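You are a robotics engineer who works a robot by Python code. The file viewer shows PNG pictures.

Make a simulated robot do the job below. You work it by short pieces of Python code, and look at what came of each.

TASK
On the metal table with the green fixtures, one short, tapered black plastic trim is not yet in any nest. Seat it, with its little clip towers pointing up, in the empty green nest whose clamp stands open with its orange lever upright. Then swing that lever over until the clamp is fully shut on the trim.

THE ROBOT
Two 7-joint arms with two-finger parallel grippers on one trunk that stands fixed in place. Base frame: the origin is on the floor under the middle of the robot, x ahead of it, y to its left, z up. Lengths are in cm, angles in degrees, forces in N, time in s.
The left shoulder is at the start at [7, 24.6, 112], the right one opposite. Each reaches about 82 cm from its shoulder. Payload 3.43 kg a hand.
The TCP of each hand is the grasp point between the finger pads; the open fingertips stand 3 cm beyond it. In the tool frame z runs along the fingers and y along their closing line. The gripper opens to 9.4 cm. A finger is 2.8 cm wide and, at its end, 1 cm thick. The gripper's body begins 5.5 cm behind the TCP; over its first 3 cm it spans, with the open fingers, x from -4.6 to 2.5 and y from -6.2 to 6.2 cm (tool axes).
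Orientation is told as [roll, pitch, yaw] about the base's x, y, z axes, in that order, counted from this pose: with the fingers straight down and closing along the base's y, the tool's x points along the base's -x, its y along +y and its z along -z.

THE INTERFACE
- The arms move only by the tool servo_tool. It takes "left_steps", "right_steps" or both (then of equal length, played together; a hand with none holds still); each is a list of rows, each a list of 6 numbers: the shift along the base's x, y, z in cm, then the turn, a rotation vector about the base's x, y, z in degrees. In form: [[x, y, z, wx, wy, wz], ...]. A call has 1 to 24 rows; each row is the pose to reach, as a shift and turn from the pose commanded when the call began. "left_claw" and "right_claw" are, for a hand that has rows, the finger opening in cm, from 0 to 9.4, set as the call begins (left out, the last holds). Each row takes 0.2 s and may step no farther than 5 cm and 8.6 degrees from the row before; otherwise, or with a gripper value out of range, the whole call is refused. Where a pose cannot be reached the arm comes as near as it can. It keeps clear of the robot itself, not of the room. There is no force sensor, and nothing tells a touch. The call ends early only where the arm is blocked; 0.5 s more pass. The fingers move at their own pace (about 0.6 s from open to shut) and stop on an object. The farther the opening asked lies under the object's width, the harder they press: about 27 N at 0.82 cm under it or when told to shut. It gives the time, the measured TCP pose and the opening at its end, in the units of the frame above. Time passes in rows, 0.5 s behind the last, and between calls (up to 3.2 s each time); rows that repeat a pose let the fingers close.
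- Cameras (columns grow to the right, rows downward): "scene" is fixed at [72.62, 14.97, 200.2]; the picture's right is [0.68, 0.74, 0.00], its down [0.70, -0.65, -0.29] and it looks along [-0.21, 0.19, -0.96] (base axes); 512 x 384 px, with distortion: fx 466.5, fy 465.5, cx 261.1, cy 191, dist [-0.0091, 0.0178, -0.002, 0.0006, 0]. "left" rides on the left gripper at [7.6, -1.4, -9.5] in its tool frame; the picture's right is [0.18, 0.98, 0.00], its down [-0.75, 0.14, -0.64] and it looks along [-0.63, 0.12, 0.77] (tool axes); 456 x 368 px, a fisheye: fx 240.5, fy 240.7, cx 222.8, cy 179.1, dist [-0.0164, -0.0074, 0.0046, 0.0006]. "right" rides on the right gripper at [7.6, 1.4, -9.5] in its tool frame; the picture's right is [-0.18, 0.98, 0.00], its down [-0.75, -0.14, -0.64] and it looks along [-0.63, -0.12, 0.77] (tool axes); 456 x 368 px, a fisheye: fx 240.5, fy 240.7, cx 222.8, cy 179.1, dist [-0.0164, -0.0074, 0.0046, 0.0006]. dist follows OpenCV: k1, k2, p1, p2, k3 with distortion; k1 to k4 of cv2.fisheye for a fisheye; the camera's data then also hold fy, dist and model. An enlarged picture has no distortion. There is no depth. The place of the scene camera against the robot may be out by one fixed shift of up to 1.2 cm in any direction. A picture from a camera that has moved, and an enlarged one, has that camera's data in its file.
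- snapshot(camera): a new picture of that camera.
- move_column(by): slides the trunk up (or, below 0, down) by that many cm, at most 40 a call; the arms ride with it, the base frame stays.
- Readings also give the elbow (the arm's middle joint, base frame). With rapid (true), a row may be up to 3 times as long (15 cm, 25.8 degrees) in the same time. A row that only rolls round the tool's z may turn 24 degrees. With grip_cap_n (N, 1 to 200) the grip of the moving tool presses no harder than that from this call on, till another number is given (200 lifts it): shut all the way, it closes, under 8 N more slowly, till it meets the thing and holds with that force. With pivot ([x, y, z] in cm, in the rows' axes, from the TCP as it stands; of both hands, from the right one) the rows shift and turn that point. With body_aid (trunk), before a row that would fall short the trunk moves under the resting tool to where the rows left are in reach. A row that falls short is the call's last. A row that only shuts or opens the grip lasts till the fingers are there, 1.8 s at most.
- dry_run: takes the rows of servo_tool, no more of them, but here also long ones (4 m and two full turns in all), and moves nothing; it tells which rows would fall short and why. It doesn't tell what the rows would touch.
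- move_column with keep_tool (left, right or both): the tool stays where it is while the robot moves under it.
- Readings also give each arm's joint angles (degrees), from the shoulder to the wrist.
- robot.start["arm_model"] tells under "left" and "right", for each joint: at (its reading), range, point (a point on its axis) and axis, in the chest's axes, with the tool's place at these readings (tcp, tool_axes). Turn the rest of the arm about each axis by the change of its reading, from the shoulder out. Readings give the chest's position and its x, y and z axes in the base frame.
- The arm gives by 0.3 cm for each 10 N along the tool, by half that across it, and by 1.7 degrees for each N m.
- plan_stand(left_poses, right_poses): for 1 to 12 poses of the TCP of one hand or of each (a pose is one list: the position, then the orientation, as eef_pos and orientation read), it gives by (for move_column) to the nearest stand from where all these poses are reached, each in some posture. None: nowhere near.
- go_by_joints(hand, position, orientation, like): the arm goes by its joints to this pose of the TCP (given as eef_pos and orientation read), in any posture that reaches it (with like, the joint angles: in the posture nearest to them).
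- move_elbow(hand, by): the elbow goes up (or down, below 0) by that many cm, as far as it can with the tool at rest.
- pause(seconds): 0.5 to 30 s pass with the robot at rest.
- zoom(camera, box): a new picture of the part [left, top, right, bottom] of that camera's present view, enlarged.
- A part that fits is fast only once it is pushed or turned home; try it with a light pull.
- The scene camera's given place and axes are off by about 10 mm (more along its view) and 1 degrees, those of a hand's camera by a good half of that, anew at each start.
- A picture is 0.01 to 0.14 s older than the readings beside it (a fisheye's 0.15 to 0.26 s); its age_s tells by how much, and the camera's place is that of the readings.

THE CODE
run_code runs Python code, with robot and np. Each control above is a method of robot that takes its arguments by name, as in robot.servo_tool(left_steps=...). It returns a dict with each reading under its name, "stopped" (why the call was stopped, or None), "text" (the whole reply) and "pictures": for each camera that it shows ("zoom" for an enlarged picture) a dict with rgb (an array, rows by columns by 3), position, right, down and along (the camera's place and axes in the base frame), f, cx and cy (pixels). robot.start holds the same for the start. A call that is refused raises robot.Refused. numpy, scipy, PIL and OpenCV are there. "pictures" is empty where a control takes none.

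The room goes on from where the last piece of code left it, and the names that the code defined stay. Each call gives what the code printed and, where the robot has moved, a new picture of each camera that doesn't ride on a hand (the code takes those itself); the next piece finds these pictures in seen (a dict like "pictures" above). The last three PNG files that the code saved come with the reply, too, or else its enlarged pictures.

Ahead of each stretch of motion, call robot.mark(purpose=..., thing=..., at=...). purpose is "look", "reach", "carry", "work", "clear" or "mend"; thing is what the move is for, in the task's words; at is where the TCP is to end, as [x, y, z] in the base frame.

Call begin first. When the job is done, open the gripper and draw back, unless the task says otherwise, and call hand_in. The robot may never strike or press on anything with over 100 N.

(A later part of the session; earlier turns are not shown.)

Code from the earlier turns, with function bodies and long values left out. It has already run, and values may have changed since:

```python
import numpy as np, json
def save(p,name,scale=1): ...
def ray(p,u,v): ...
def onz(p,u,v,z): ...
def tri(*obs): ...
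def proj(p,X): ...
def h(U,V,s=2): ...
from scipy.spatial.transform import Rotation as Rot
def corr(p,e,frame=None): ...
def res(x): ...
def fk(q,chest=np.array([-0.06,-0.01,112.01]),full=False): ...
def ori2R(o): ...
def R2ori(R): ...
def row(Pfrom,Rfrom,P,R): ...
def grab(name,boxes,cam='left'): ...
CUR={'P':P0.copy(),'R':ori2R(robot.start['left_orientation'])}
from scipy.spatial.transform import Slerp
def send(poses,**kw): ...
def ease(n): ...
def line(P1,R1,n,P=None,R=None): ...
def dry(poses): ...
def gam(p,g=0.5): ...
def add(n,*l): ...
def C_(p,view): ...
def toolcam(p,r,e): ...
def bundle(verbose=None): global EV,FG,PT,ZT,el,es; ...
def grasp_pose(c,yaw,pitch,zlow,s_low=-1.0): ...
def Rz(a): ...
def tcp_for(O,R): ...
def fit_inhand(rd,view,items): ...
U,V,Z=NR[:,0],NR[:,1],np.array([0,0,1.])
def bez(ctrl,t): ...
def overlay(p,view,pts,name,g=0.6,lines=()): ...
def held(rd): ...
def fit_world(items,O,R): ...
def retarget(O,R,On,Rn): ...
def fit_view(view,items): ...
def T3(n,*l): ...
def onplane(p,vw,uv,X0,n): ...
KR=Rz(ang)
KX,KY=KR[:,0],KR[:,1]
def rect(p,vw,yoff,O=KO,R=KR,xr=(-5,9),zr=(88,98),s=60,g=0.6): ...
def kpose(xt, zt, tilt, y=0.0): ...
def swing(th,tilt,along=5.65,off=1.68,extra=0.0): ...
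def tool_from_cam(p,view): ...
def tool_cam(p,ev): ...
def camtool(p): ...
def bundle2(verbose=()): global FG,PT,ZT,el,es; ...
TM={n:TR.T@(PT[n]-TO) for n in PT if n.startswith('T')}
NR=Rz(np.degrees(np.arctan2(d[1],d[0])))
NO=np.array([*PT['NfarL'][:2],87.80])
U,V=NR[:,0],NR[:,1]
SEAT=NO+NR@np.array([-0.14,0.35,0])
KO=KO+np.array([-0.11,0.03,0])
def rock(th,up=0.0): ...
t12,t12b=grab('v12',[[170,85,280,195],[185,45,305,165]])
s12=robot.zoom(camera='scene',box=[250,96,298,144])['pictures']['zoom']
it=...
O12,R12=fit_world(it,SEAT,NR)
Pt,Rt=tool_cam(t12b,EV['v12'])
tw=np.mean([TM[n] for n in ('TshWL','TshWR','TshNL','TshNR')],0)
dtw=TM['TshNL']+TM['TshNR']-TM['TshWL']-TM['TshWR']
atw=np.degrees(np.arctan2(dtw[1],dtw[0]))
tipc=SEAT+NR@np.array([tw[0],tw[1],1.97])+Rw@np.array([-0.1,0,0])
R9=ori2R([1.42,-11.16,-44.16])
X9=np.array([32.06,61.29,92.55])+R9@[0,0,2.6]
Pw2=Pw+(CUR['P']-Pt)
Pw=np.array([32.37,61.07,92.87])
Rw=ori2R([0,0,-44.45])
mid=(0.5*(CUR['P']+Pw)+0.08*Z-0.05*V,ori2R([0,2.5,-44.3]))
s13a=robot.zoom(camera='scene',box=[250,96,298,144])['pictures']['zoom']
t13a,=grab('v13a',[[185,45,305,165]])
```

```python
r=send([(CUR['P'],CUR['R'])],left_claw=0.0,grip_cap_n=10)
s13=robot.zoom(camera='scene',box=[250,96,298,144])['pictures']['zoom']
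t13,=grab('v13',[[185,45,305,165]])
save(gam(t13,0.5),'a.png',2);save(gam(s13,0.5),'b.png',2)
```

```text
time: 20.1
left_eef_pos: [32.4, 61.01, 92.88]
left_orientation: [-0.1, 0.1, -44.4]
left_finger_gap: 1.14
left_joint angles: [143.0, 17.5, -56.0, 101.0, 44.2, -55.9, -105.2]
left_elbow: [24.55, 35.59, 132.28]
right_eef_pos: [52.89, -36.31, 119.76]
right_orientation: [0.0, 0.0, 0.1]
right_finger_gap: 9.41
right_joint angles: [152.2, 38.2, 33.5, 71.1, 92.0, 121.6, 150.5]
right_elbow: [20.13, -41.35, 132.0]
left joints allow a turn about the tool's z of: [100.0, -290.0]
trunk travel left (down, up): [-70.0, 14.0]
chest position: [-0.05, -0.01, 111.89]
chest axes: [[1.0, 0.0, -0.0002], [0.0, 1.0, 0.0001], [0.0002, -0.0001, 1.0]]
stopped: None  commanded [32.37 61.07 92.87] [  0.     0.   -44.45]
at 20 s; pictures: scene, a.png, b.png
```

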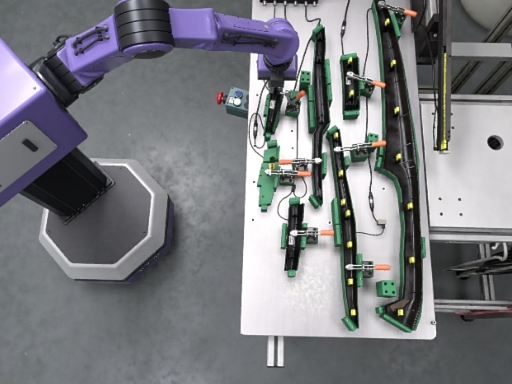

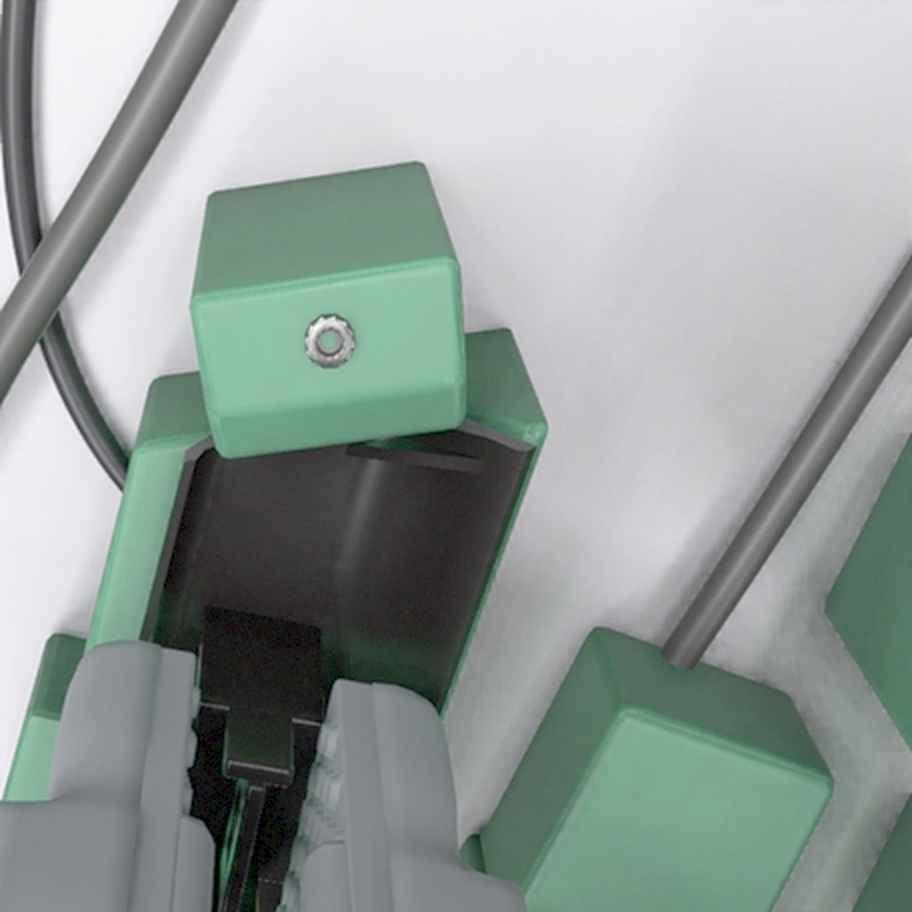

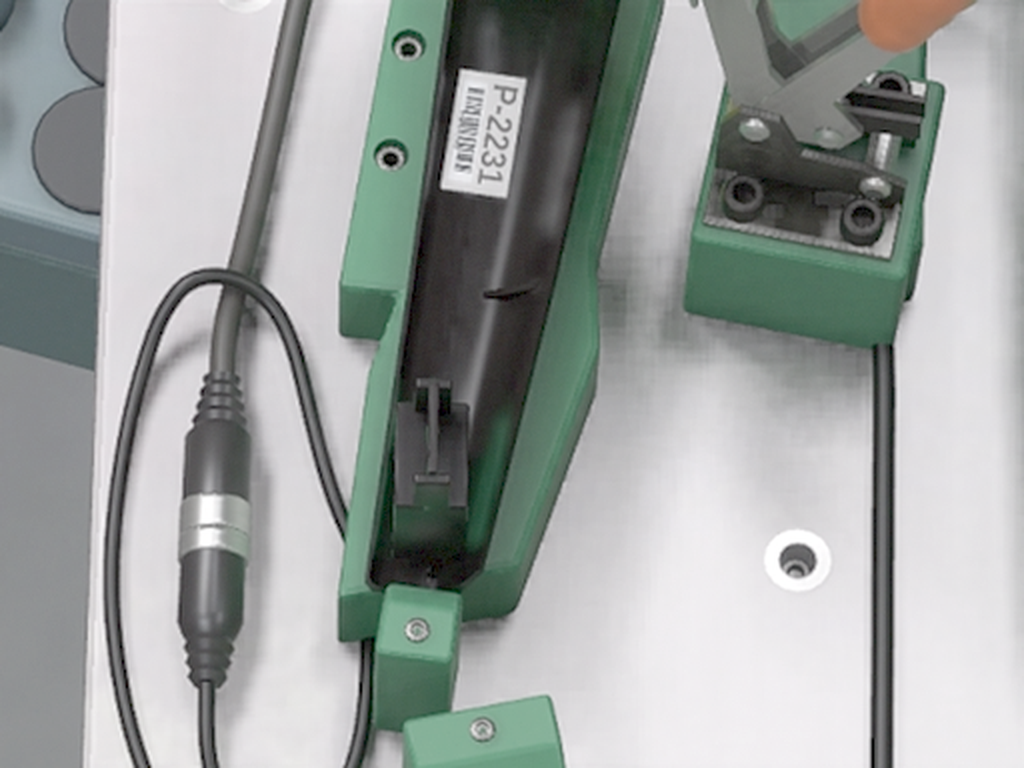

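```python
s14=robot.zoom(camera='scene',box=[250,96,298,144])['pictures']['zoom']
t14,=grab('v14',[[185,45,305,165]])
save(gam(t14,0.5),'a.png',2);save(gam(s14,0.5),'b.png',2)
fit_view('v13',[('stopfar',t13,(329,340)),('NfarL',t13,(135,446)),('Ntip',t13,(546,427)),('NfsBL',t13,(193,299)),('NfsBR',t13,(456,260)),('NfsL',t13,(222,458)),('NfsR',t13,(463,424)),('blkA',t13,(626,710))])
it=[(n,t13,'v13',uv,sg) for n,uv,sg in [('Ttip',(535,446),1.2),('TwideL',(186,453),1.5),('TshWL',(200,704),1.5),('TbaseL',(205,607),2),('TbaseR',(320,628),2),('TshWR',(324,724),1.5)]]
it+=[('TnarR',s13,'s',(485,566),1.5),('TnarL',s13,'s',(366,576),1),('Tlab2',s13,'s',(440,188),0.7),('Tlab3',s13,'s',(507,198),0.7),('Tlab1',s13,'s',(460,68),0.7)]
O13,R13=fit_world(it,SEAT,NR)
for n in ('TbotR','TbotL','TnarL','TnarR','Ttip','Tkink'): print(n,NR.T@(O13+R13@TM[n]-NO),TM[n])
```

```text
v13 [ 0.06 -0.3   0.09  0.09  0.07  0.07] [-0.11  0.94  1.38 -0.54 -0.82 -0.34  0.2  -0.92 -1.   -0.23  1.68 -0.15
 -1.06 -0.22  0.08  1.12]
dx [ 0.01  0.11 -0.11 -0.51  0.43 -0.18] 
res [-0.42  0.4  -0.25 -0.69 -0.07  0.13 -0.26  0.27 -0.35 -0.01  0.49 -0.21
 -0.85  0.96  0.34 -0.01  0.53 -1.94 -0.55 -0.35  0.84  1.73] 
sd [0.02 0.02 0.03 0.63 0.4  0.11]
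in nest frame [-0.22  0.43 -0.11] [-0.51  0.43 -0.18]
TbotR [-1.13  2.41  0.02] [-0.91  1.97  0.14]
TbotL [-0.26  0.61 -0.07] [-0.04  0.18  0.04]
TnarL [14.51  0.39  0.55] [14.73  0.    0.77]
TnarR [14.52  2.28  1.42] [14.73  1.88  1.65]
Ttip [-1.53  3.26  1.38] [-1.32  2.82  1.5 ]
Tkink [2.83 3.5  1.33] [3.03 3.07 1.48]
at 20 s; pictures: a.png, b.png
```

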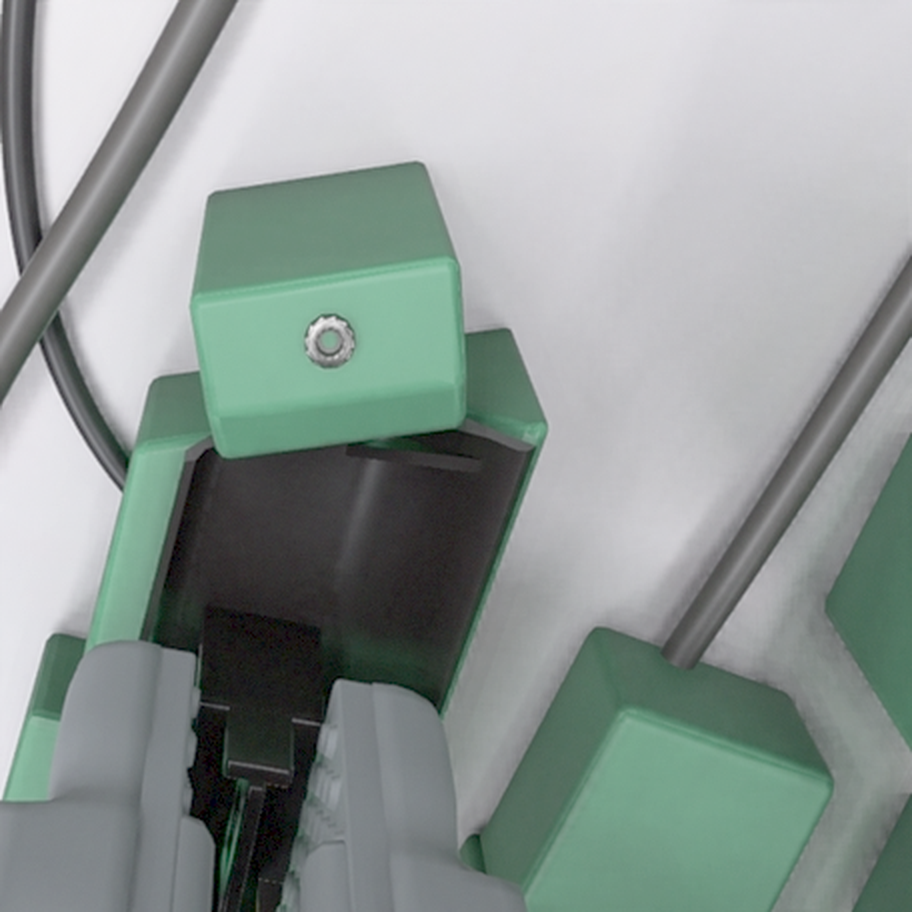

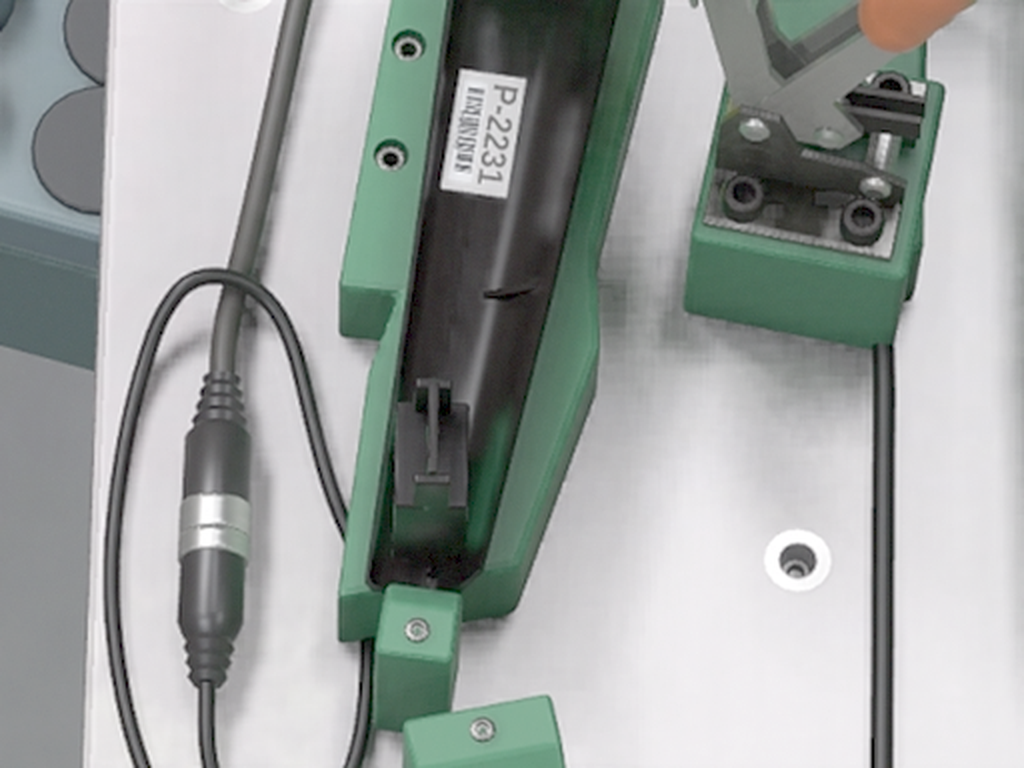

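```python
P=CUR['P'];R=CUR['R']
rel=[(P,R),(P+0.15*Z,R),(P+1.1*Z,R),(P+2.8*Z,R)]
robot.mark(purpose='clear',thing='short tapered black trim',at=[float(v) for v in rel[-1][0]])
r=send(rel,left_claw=1.9,grip_cap_n=200); r15=r
s15=robot.zoom(camera='scene',box=[250,96,298,144])['pictures']['zoom']
t15,=grab('v15',[[185,25,305,145]])
save(gam(t15,0.5),'a.png',2);save(gam(s15,0.5),'b.png',2)
```

```text
time: 21.4
left_eef_pos: [32.37, 61.09, 95.75]
left_orientation: [0.0, 0.1, -44.4]
left_finger_gap: 1.97
left_joint angles: [145.2, 14.9, -58.0, 101.0, 44.5, -60.1, -103.3]
left_elbow: [24.22, 34.56, 133.67]
right_eef_pos: [52.87, -36.36, 119.76]
right_orientation: [0.0, 0.0, 0.1]
right_finger_gap: 9.41
right_joint angles: [152.2, 38.1, 33.5, 71.0, 92.0, 121.7, 150.4]
right_elbow: [20.39, -41.16, 131.72]
left joints allow a turn about the tool's z of: [100.0, -280.0]
trunk travel left (down, up): [-70.0, 14.0]
chest position: [-0.0, -0.1, 111.86]
chest axes: [[1.0, 0.0, 0.0001], [0.0, 1.0, 0.0004], [-0.0001, -0.0004, 1.0]]
stopped: None  commanded [32.37 61.07 95.67] [  0.     0.   -44.45]
at 21 s; pictures: scene, a.png, b.png
```

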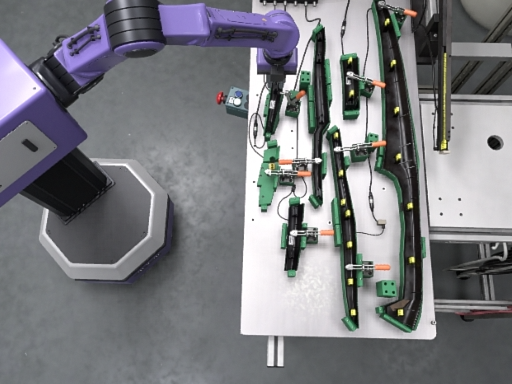

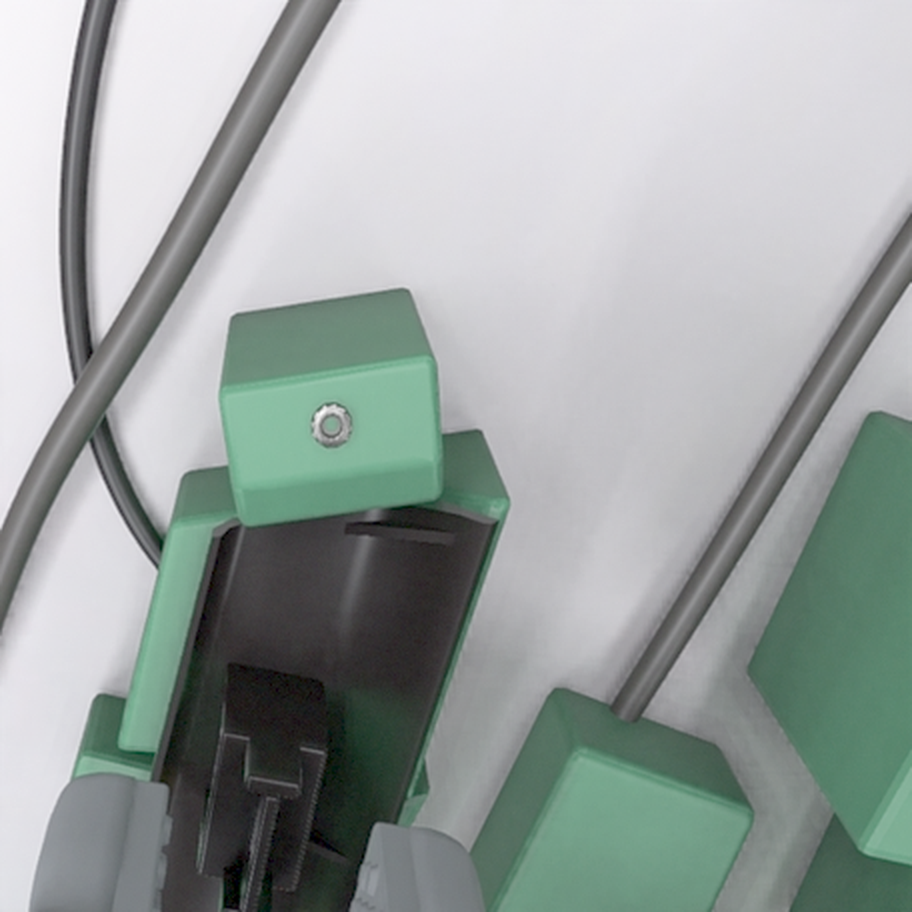

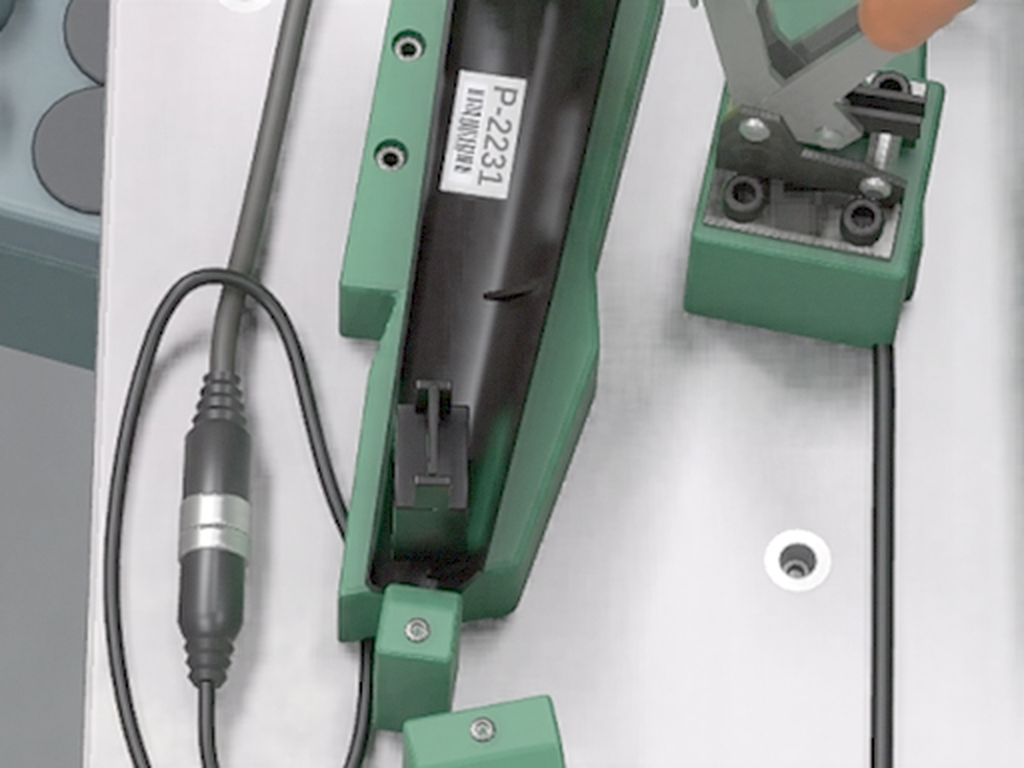

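```python
Pq,Rq=kpose(-0.2,97.4,10)
S0=CUR['P'];R=CUR['R']
ctrl=[S0,S0+4.0*Z+0.3*KY,Pq+3.0*KY-2.2*KX+2.0*Z,Pq]
sl_=Slerp([0,1],Rot.from_matrix([R,Rq]))
go=[(bez(ctrl,t),sl_(t).as_matrix()) for t in (0.17,0.38,0.6,0.78,0.92,1.0)]
for Pp_,Rr in go:
    cs=np.array([KR.T@(Pp_+Rr@np.array([sx*1.4,sy*1.0,3])-KO) for sx in (-1,1) for sy in (-1,1)])
    print(cs.min(0),cs.max(0))
robot.mark(purpose='reach',thing='orange lever of the open clamp',at=[float(v) for v in Pq])
r=send(go,left_claw=0.0); r16=r
sn=robot.snapshot(camera='left')['pictures']['left']; save(gam(sn,0.8),'a.png',2)
t16,=grab('v16',[[150,60,300,210]]); save(gam(t16,0.7),'b.png',2)
s16=robot.zoom(camera='scene',box=[250,62,330,142])['pictures']['zoom']; save(gam(s16,0.7),'c.png',2)
```

```text
[-6.51  1.93 94.55] [-4.07  5.03 94.61]
[-5.58  1.74 96.41] [-3.24  4.77 96.55]
[-4.18  1.12 97.63] [-1.97  4.07 97.85]
[-2.85  0.23 97.92] [-0.75  3.11 98.2 ]
[-1.79 -0.74 97.62] [ 0.23  2.1  97.95]
[-1.18 -1.4  97.23] [ 0.78  1.4  97.57]
time: 23.0
left_eef_pos: [38.4, 60.77, 100.34]
left_orientation: [10.2, -0.1, -56.0]
left_finger_gap: 0.0
left_joint angles: [149.9, 11.3, -54.4, 98.8, 43.9, -55.9, -111.3]
left_elbow: [22.63, 32.5, 135.28]
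right_eef_pos: [52.87, -36.29, 119.78]
right_orientation: [0.0, 0.0, 0.1]
right_finger_gap: 9.41
right_joint angles: [152.2, 38.1, 33.5, 71.0, 92.0, 121.7, 150.4]
right_elbow: [20.39, -41.16, 131.72]
left joints allow a turn about the tool's z of: [90.0, -290.0]
trunk travel left (down, up): [-70.0, 14.0]
chest position: [0.01, -0.05, 111.88]
chest axes: [[1.0, 0.0, 0.0], [0.0, 1.0, -0.0001], [0.0, 0.0001, 1.0]]
stopped: None  commanded [ 38.32  60.95 100.35] [ 10.     0.   -56.15]
at 23 s; pictures: scene, a.png, b.png, c.png
```

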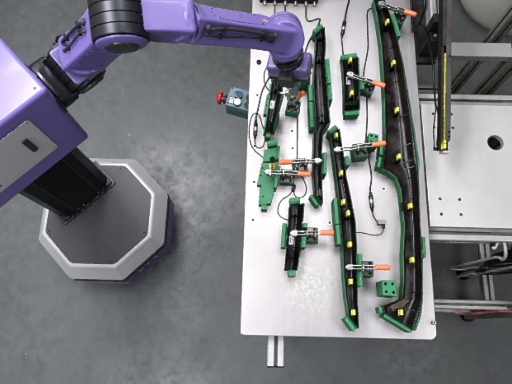

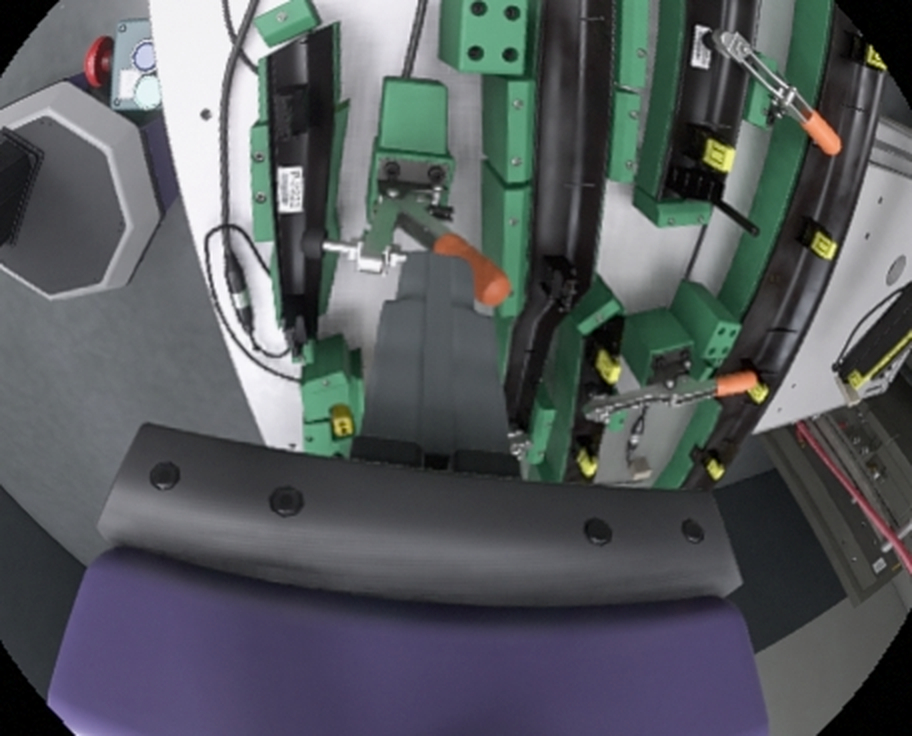

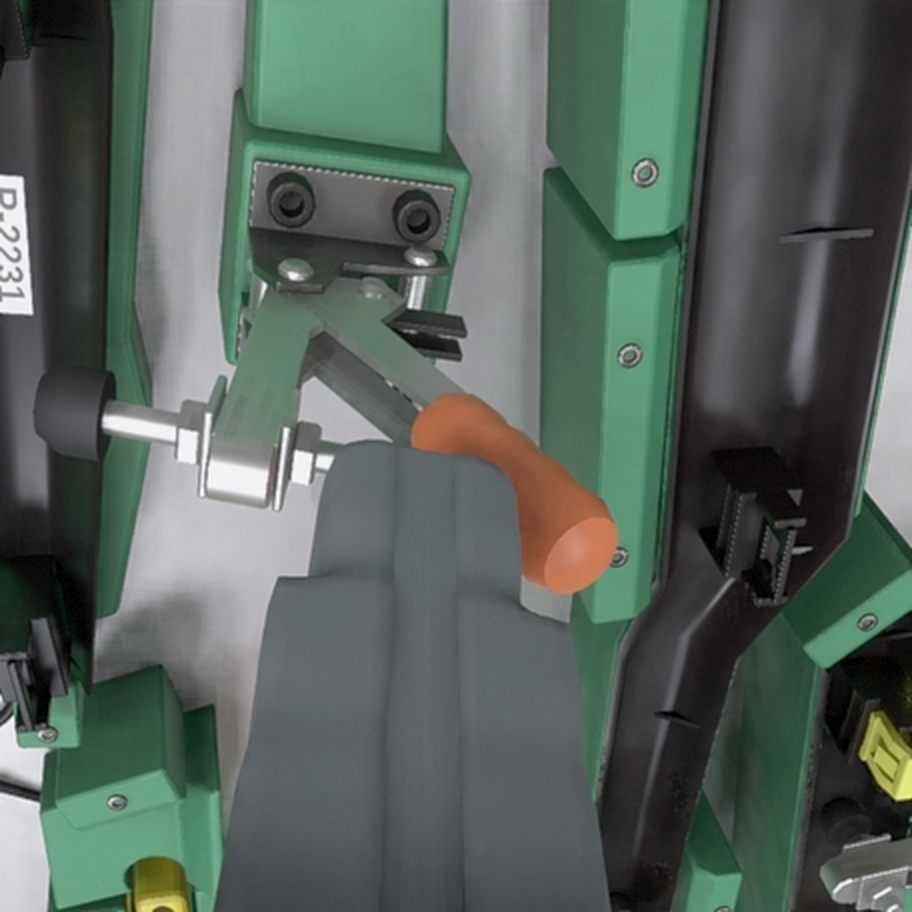

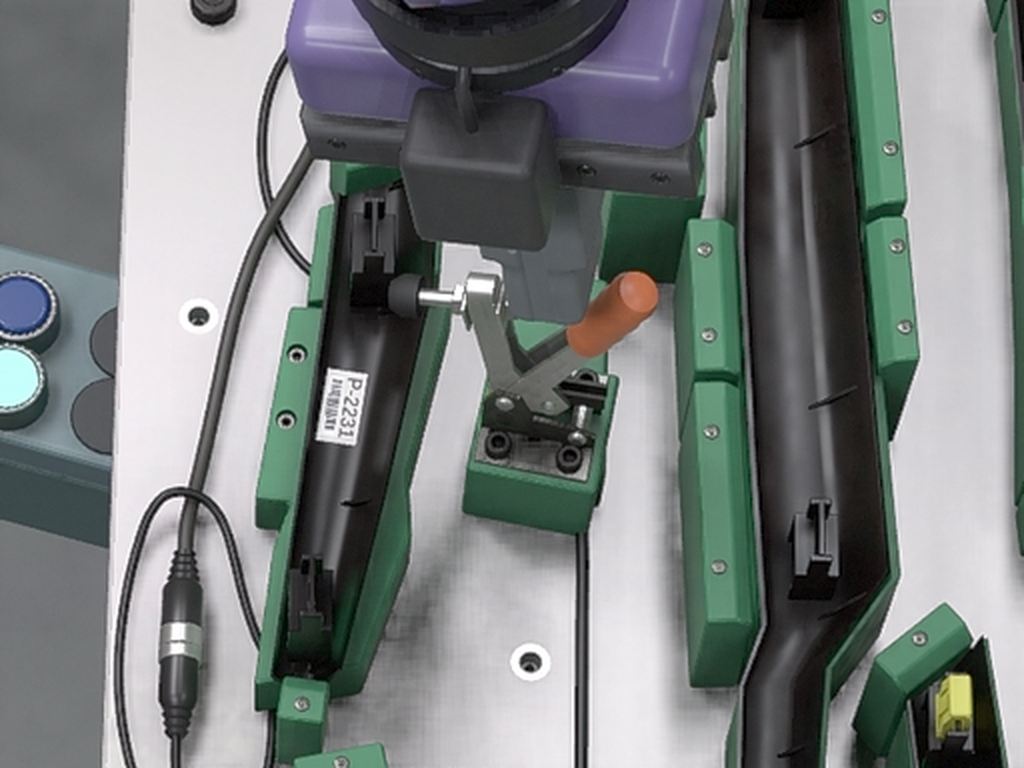

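```python
for n in ('KH','Ks4','w2','w3','w4'): print(n,proj(C_(t16,'v16'),PT[n])[0]*2+.5)
pl=[(66,10,5.95,0.35),(60,9,5.95,0.1),(52,8,5.9,0),(43,6.5,5.85,0),(34,5,5.8,0),(25,3.5,5.75,0),(17,2,5.7,0),(10,1,5.7,0),(5,0,5.7,0),(1.5,0,5.7,0),(-1,0,5.7,0)]
path=[kpose(*swing(th,ti,al,extra=ex),ti) for th,ti,al,ex in pl]
for (P,R),p in zip(path,pl): print(p,swing(p[0],p[1],p[2],extra=p[3]),P)
robot.mark(purpose='work',thing='orange lever of the open clamp',at=[float(v) for v in path[-1][0]])
r=send(path); r17=r
t17,=grab('v17',[[90,40,300,220]]); save(gam(t17,0.7),'a.png',2)
s17=robot.zoom(camera='scene',box=[250,62,330,142])['pictures']['zoom']; save(gam(s17,0.7),'b.png',2)
```

```text
KH [572.72 533.54]
Ks4 [407.81 199.67]
w2 [635.77 152.39]
w3 [620.68 337.98]
w4 [609.5 541.9]
(66, 10, 5.95, 0.35) [-0.11 96.52] [38.39 61.   99.47]
(60, 9, 5.95, 0.1) [ 0.77 96.35] [39.17 61.52 99.31]
(52, 8, 5.9, 0) [ 1.67 96.05] [39.96 62.05 99.02]
(43, 6.5, 5.85, 0) [ 2.53 95.65] [40.74 62.57 98.63]
(34, 5, 5.8, 0) [ 3.31 95.12] [41.45 63.05 98.11]
(25, 3.5, 5.75, 0) [ 3.99 94.49] [42.08 63.47 97.48]
(17, 2, 5.7, 0) [ 4.49 93.84] [42.56 63.8  96.84]
(10, 1, 5.7, 0) [ 4.9  93.24] [42.94 64.06 96.24]
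(5, 0, 5.7, 0) [ 5.14 92.78] [43.19 64.22 95.78]
(1.5, 0, 5.7, 0) [ 5.29 92.44] [43.31 64.3  95.44]
(-1, 0, 5.7, 0) [ 5.39 92.19] [43.39 64.35 95.19]
time: 25.5
left_eef_pos: [43.08, 64.1, 95.83]
left_orientation: [0.1, 0.0, -56.2]
left_finger_gap: 0.0
left_joint angles: [132.4, 23.1, -48.1, 72.6, 45.4, -72.9, -97.0]
left_elbow: [27.17, 37.85, 127.86]
right_eef_pos: [52.58, -36.65, 119.69]
right_orientation: [0.1, -0.2, 0.1]
right_finger_gap: 9.41
right_joint angles: [152.2, 38.3, 33.6, 71.2, 92.0, 121.5, 150.6]
right_elbow: [20.52, -41.26, 132.07]
left joints allow a turn about the tool's z of: [130.0, -270.0]
trunk travel left (down, up): [-70.0, 14.0]
chest position: [-0.22, -0.19, 111.92]
chest axes: [[1.0, 0.0002, 0.0018], [-0.0002, 1.0, 0.0024], [-0.0018, -0.0024, 1.0]]
stopped: None  commanded [43.39 64.35 95.19] [  0.     0.   -56.15]
at 25 s; pictures: scene, a.png, b.png
```

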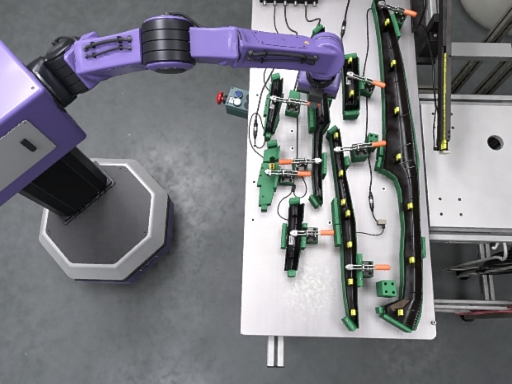

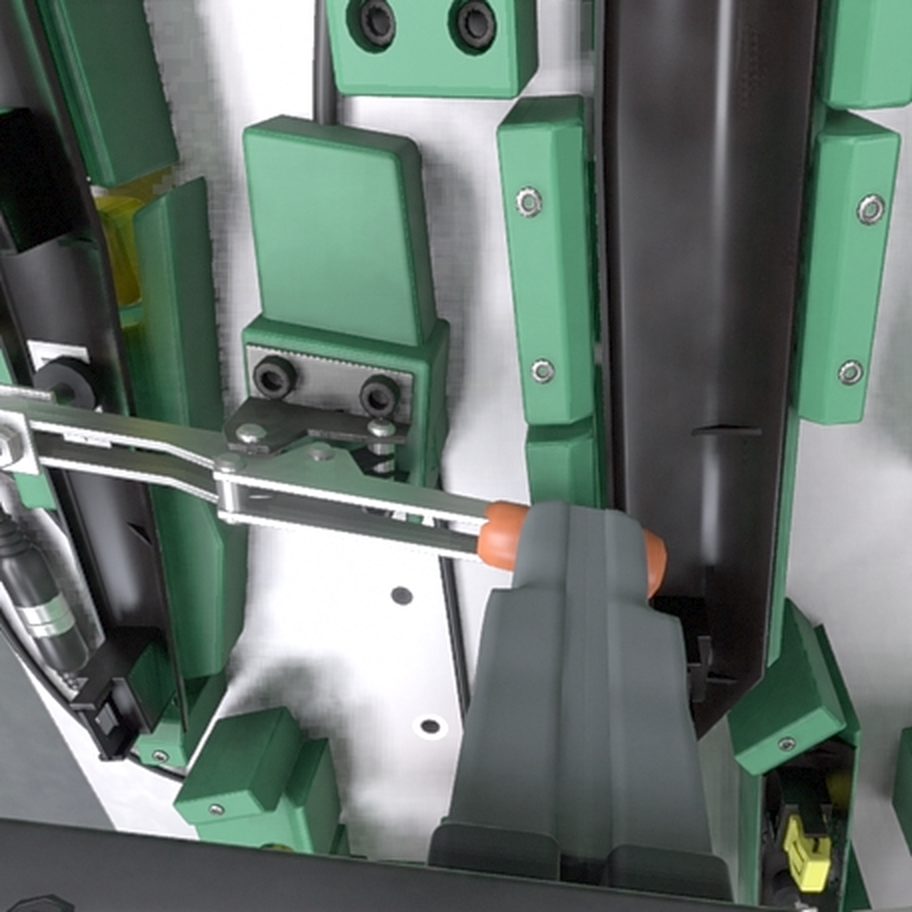

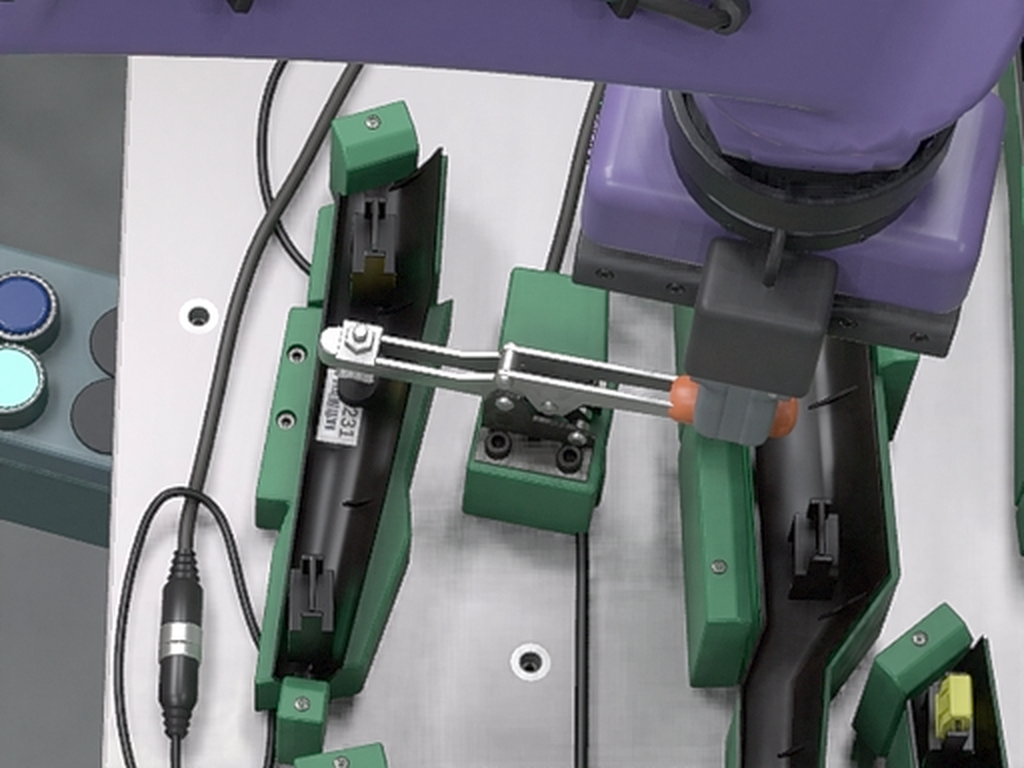

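```python
k17,=grab('v17',[[105,110,255,200]])
sk17=robot.zoom(camera='scene',box=[272,88,316,116])['pictures']['zoom']
fit_view('v17',[('w1',t17,(528,202)),('w2',t17,(543,371)),('Ks4',t17,(381,396)),('hole2',t17,(401,595)),('stopnear',t17,(161,756)),('2stopfar',t17,(217,809)),('2hole3',t17,(429,725))])
save(gam(k17,0.8),'a.png',2); save(gam(sk17,0.8),'b.png',2)
rect(k17,'v17',0.45,KO,KR,xr=(-7,8),zr=(86,96),g=0.9).save('c.png')
```

```text
v17 [-0.05 -0.01  0.02  0.05  0.    0.02] [ 0.47  0.38 -0.17 -0.31 -1.26  0.44  0.88 -0.47 -0.17 -0.12 -0.26 -0.42
  0.57  0.13]
at 25 s; pictures: a.png, b.png, c.png
```

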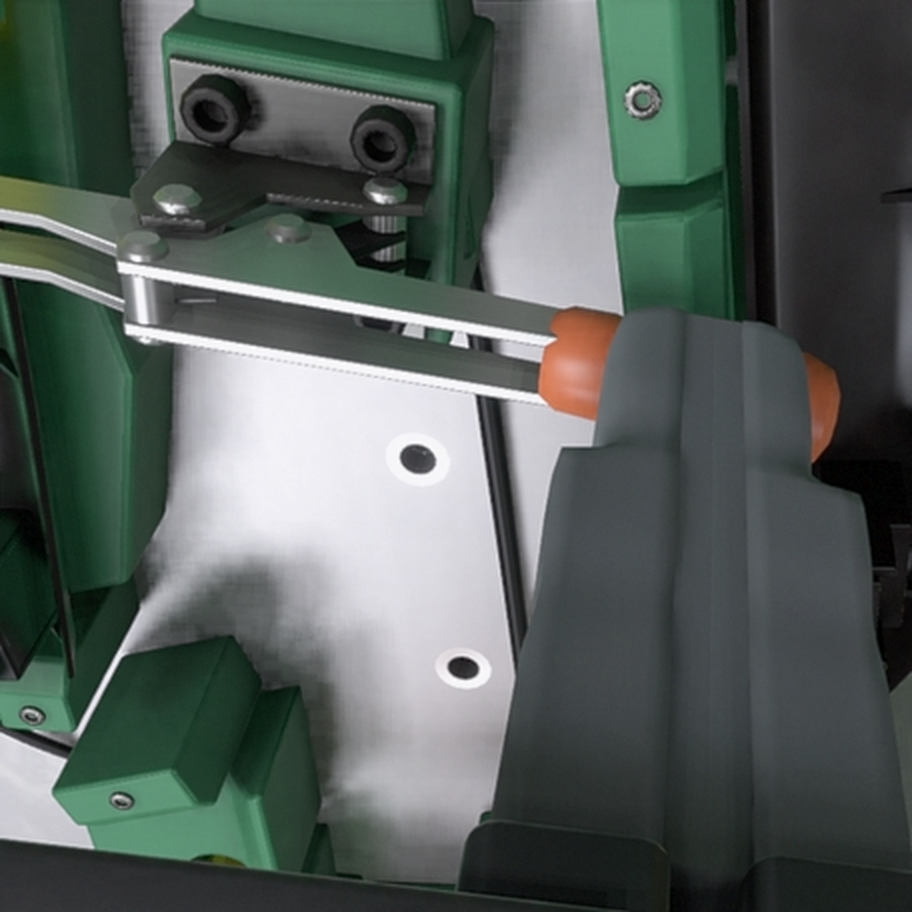

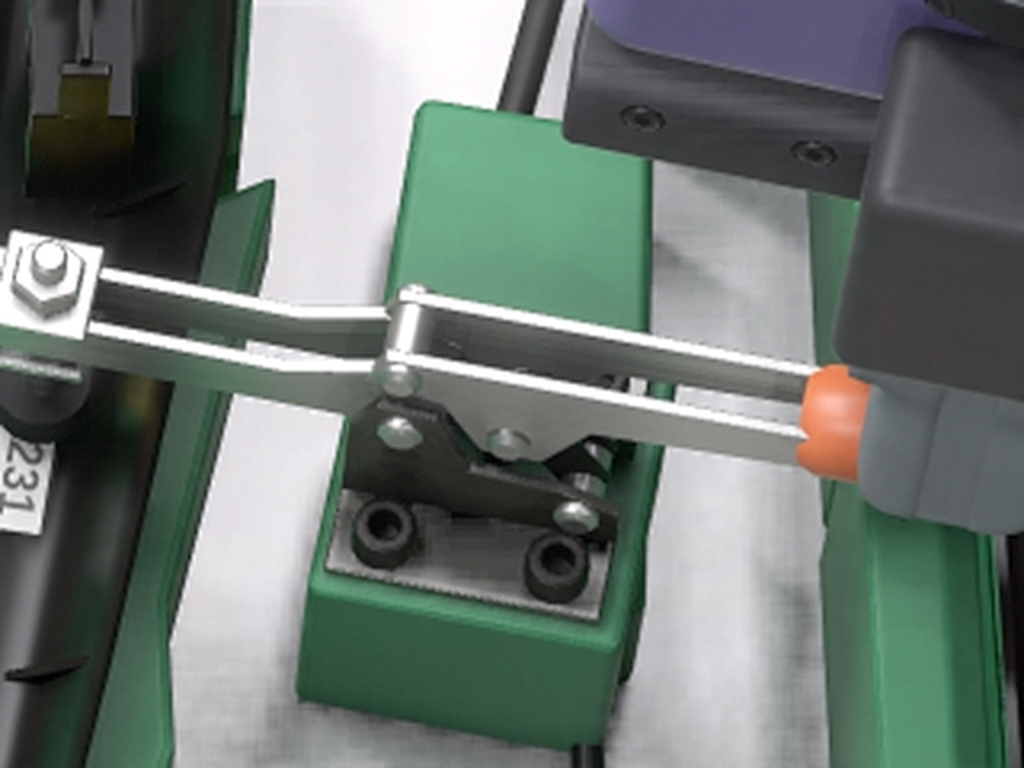

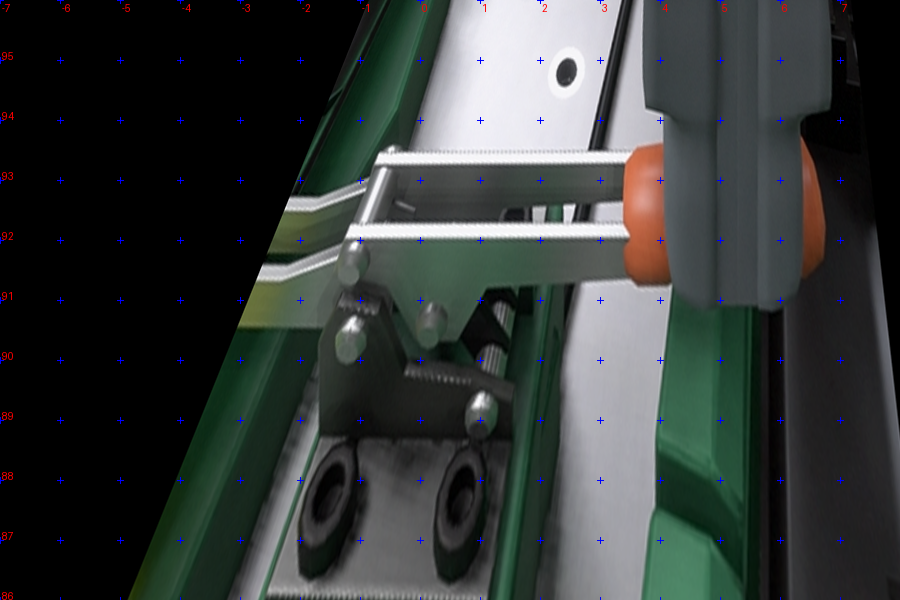

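```python
P=CUR['P'];R=CUR['R']
up=[(P+1.0*Z-0.15*KX,R),(P+2.8*Z-0.4*KX,R),(P+4.8*Z-1.0*KX,R)]
robot.mark(purpose='clear',thing='orange lever of the open clamp',at=[float(v) for v in up[-1][0]])
r=send(up); r18=r
k18,=grab('v18',[[90,20,290,200]])
sk18=robot.zoom(camera='scene',box=[256,70,326,140])['pictures']['zoom']
save(gam(k18,0.7),'a.png',2); save(gam(sk18,0.7),'b.png',2)
rect(k18,'v18',0.45,KO,KR,xr=(-7,8),zr=(86,96),g=0.9).save('c.png')
```

```text
time: 26.6
left_eef_pos: [42.66, 63.78, 100.03]
left_orientation: [0.1, -0.2, -56.2]
left_finger_gap: 0.0
left_joint angles: [138.5, 20.6, -50.4, 74.5, 44.2, -77.3, -94.6]
left_elbow: [25.77, 37.0, 130.52]
right_eef_pos: [52.78, -36.22, 119.75]
right_orientation: [0.0, 0.0, 0.1]
right_finger_gap: 9.41
right_joint angles: [152.2, 38.2, 33.6, 71.2, 92.0, 121.6, 150.5]
right_elbow: [20.52, -41.26, 132.07]
left joints allow a turn about the tool's z of: [120.0, -270.0]
trunk travel left (down, up): [-70.0, 14.0]
chest position: [0.08, 0.05, 111.99]
chest axes: [[1.0, -0.0001, -0.0004], [0.0001, 1.0, -0.0004], [0.0004, 0.0004, 1.0]]
stopped: None  commanded [42.56 63.8  99.99] [  0.     0.   -56.15]
at 27 s; pictures: scene, a.png, b.png, c.png
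```

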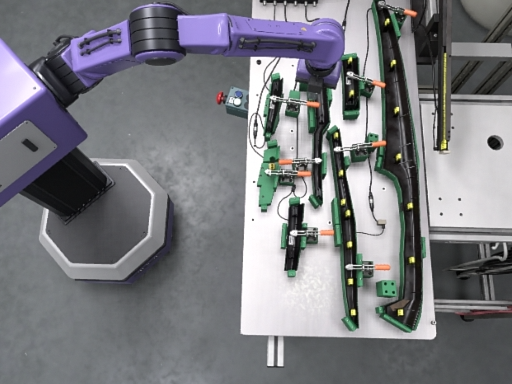

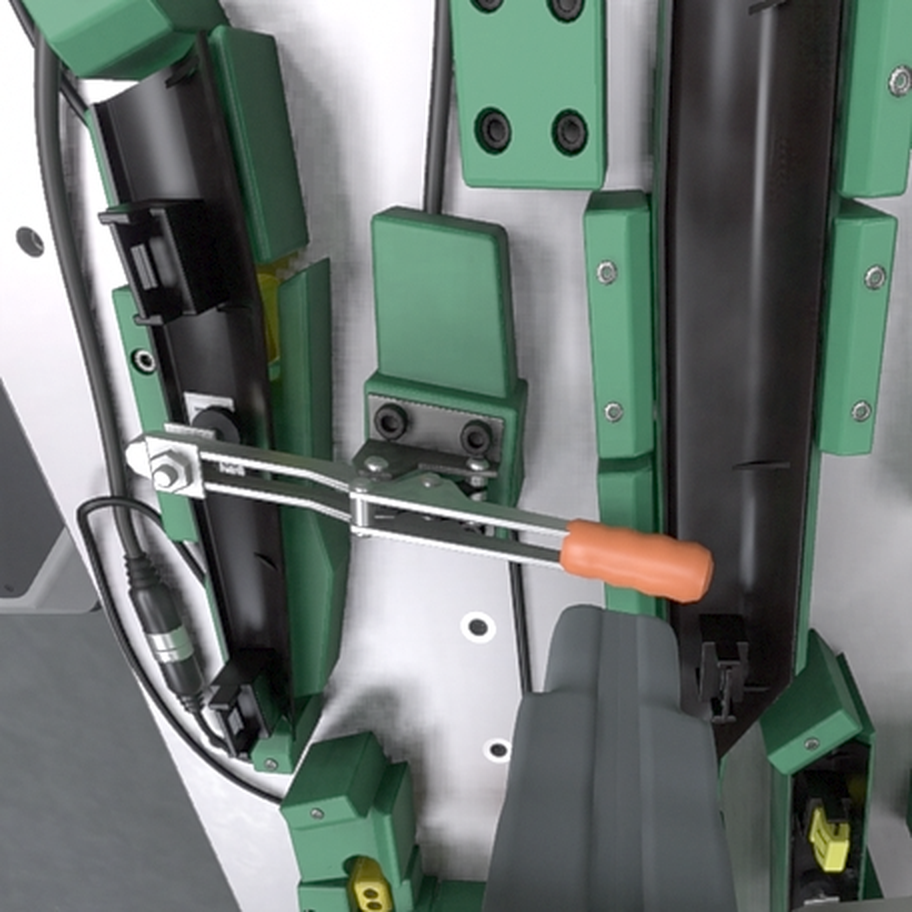

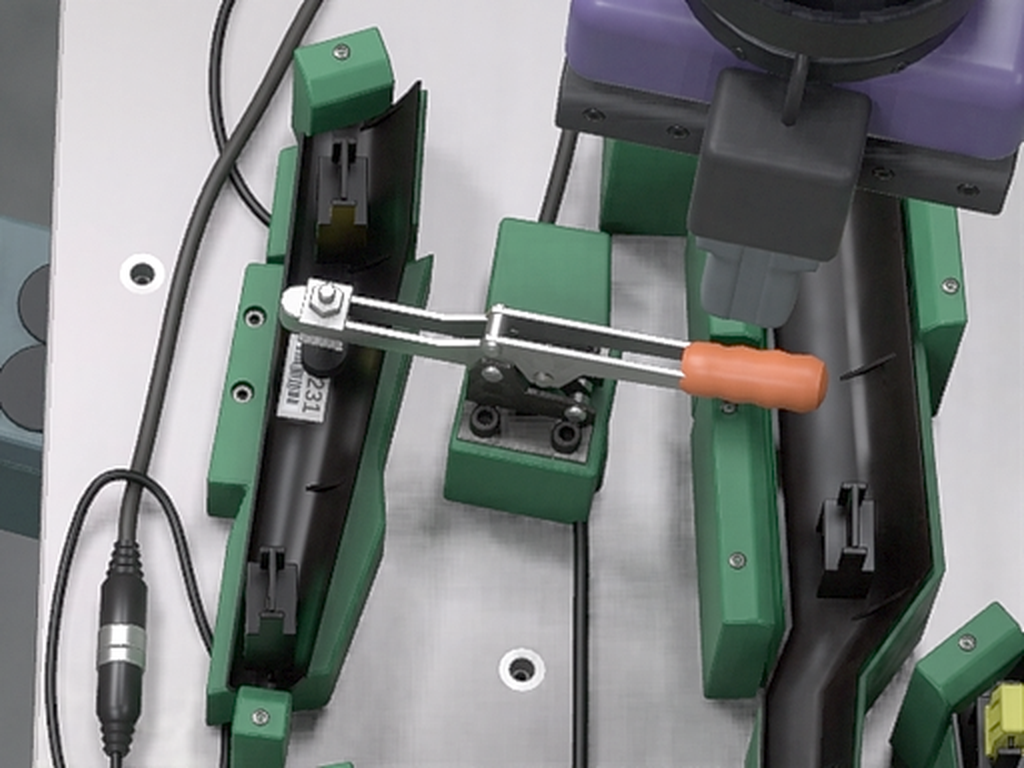

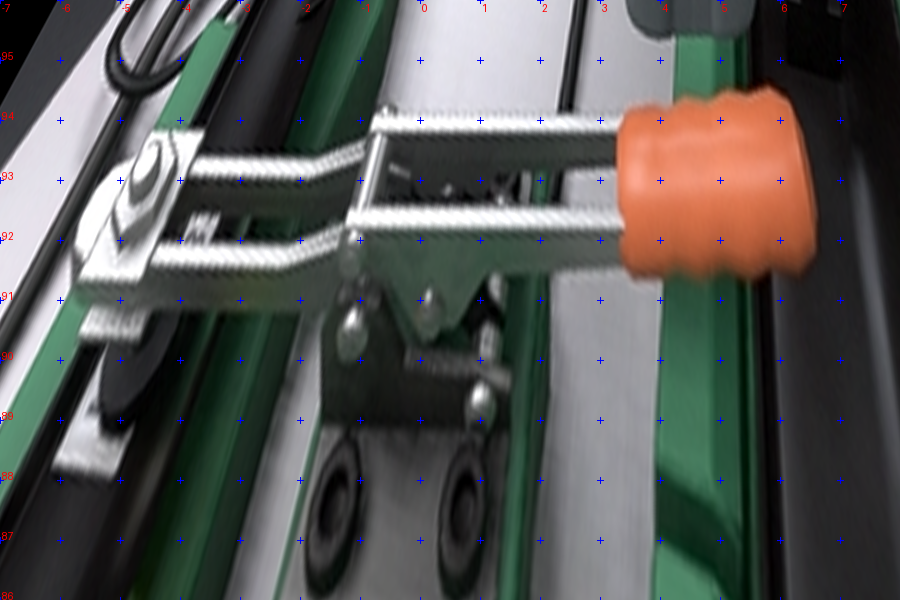

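```python
Pe=np.array([34.0,57.5,113.0])
S0=CUR['P'];R=CUR['R']
ctrl=[S0,S0+6*Z-1*KX,Pe]
path=[(bez(ctrl,t),R) for t in ease(7)]
robot.mark(purpose='clear',thing='orange lever of the open clamp',at=[float(v) for v in Pe])
r=send(path,left_claw=9.4)
k19,=grab('v19',[[150,0,340,150]])
sk19=robot.zoom(camera='scene',box=[256,70,326,140])['pictures']['zoom']
sn=robot.snapshot(camera='left')['pictures']['left']
save(gam(k19,0.7),'a.png',2); save(gam(sk19,0.7),'b.png',2); save(sn,'c.png',2)
```

```text
time: 28.6
left_eef_pos: [33.96, 57.48, 112.89]
left_orientation: [0.1, -0.2, -56.2]
left_finger_gap: 9.41
left_joint angles: [158.4, 1.7, -61.1, 94.3, 44.9, -88.2, -95.0]
left_elbow: [19.07, 28.26, 138.45]
right_eef_pos: [52.78, -36.27, 119.73]
right_orientation: [0.0, 0.0, 0.1]
right_finger_gap: 9.41
right_joint angles: [152.2, 38.3, 33.6, 71.2, 92.0, 121.5, 150.6]
right_elbow: [20.52, -41.26, 132.07]
left joints allow a turn about the tool's z of: [80.0, -280.0]
trunk travel left (down, up): [-70.0, 14.0]
chest position: [0.07, 0.0, 112.02]
chest axes: [[1.0, 0.0, -0.0004], [0.0, 1.0, 0.0], [0.0004, 0.0, 1.0]]
stopped: None  commanded [ 34.   57.5 113. ] [  0.     0.   -56.15]
at 29 s; pictures: scene, a.png, b.png, c.png
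```

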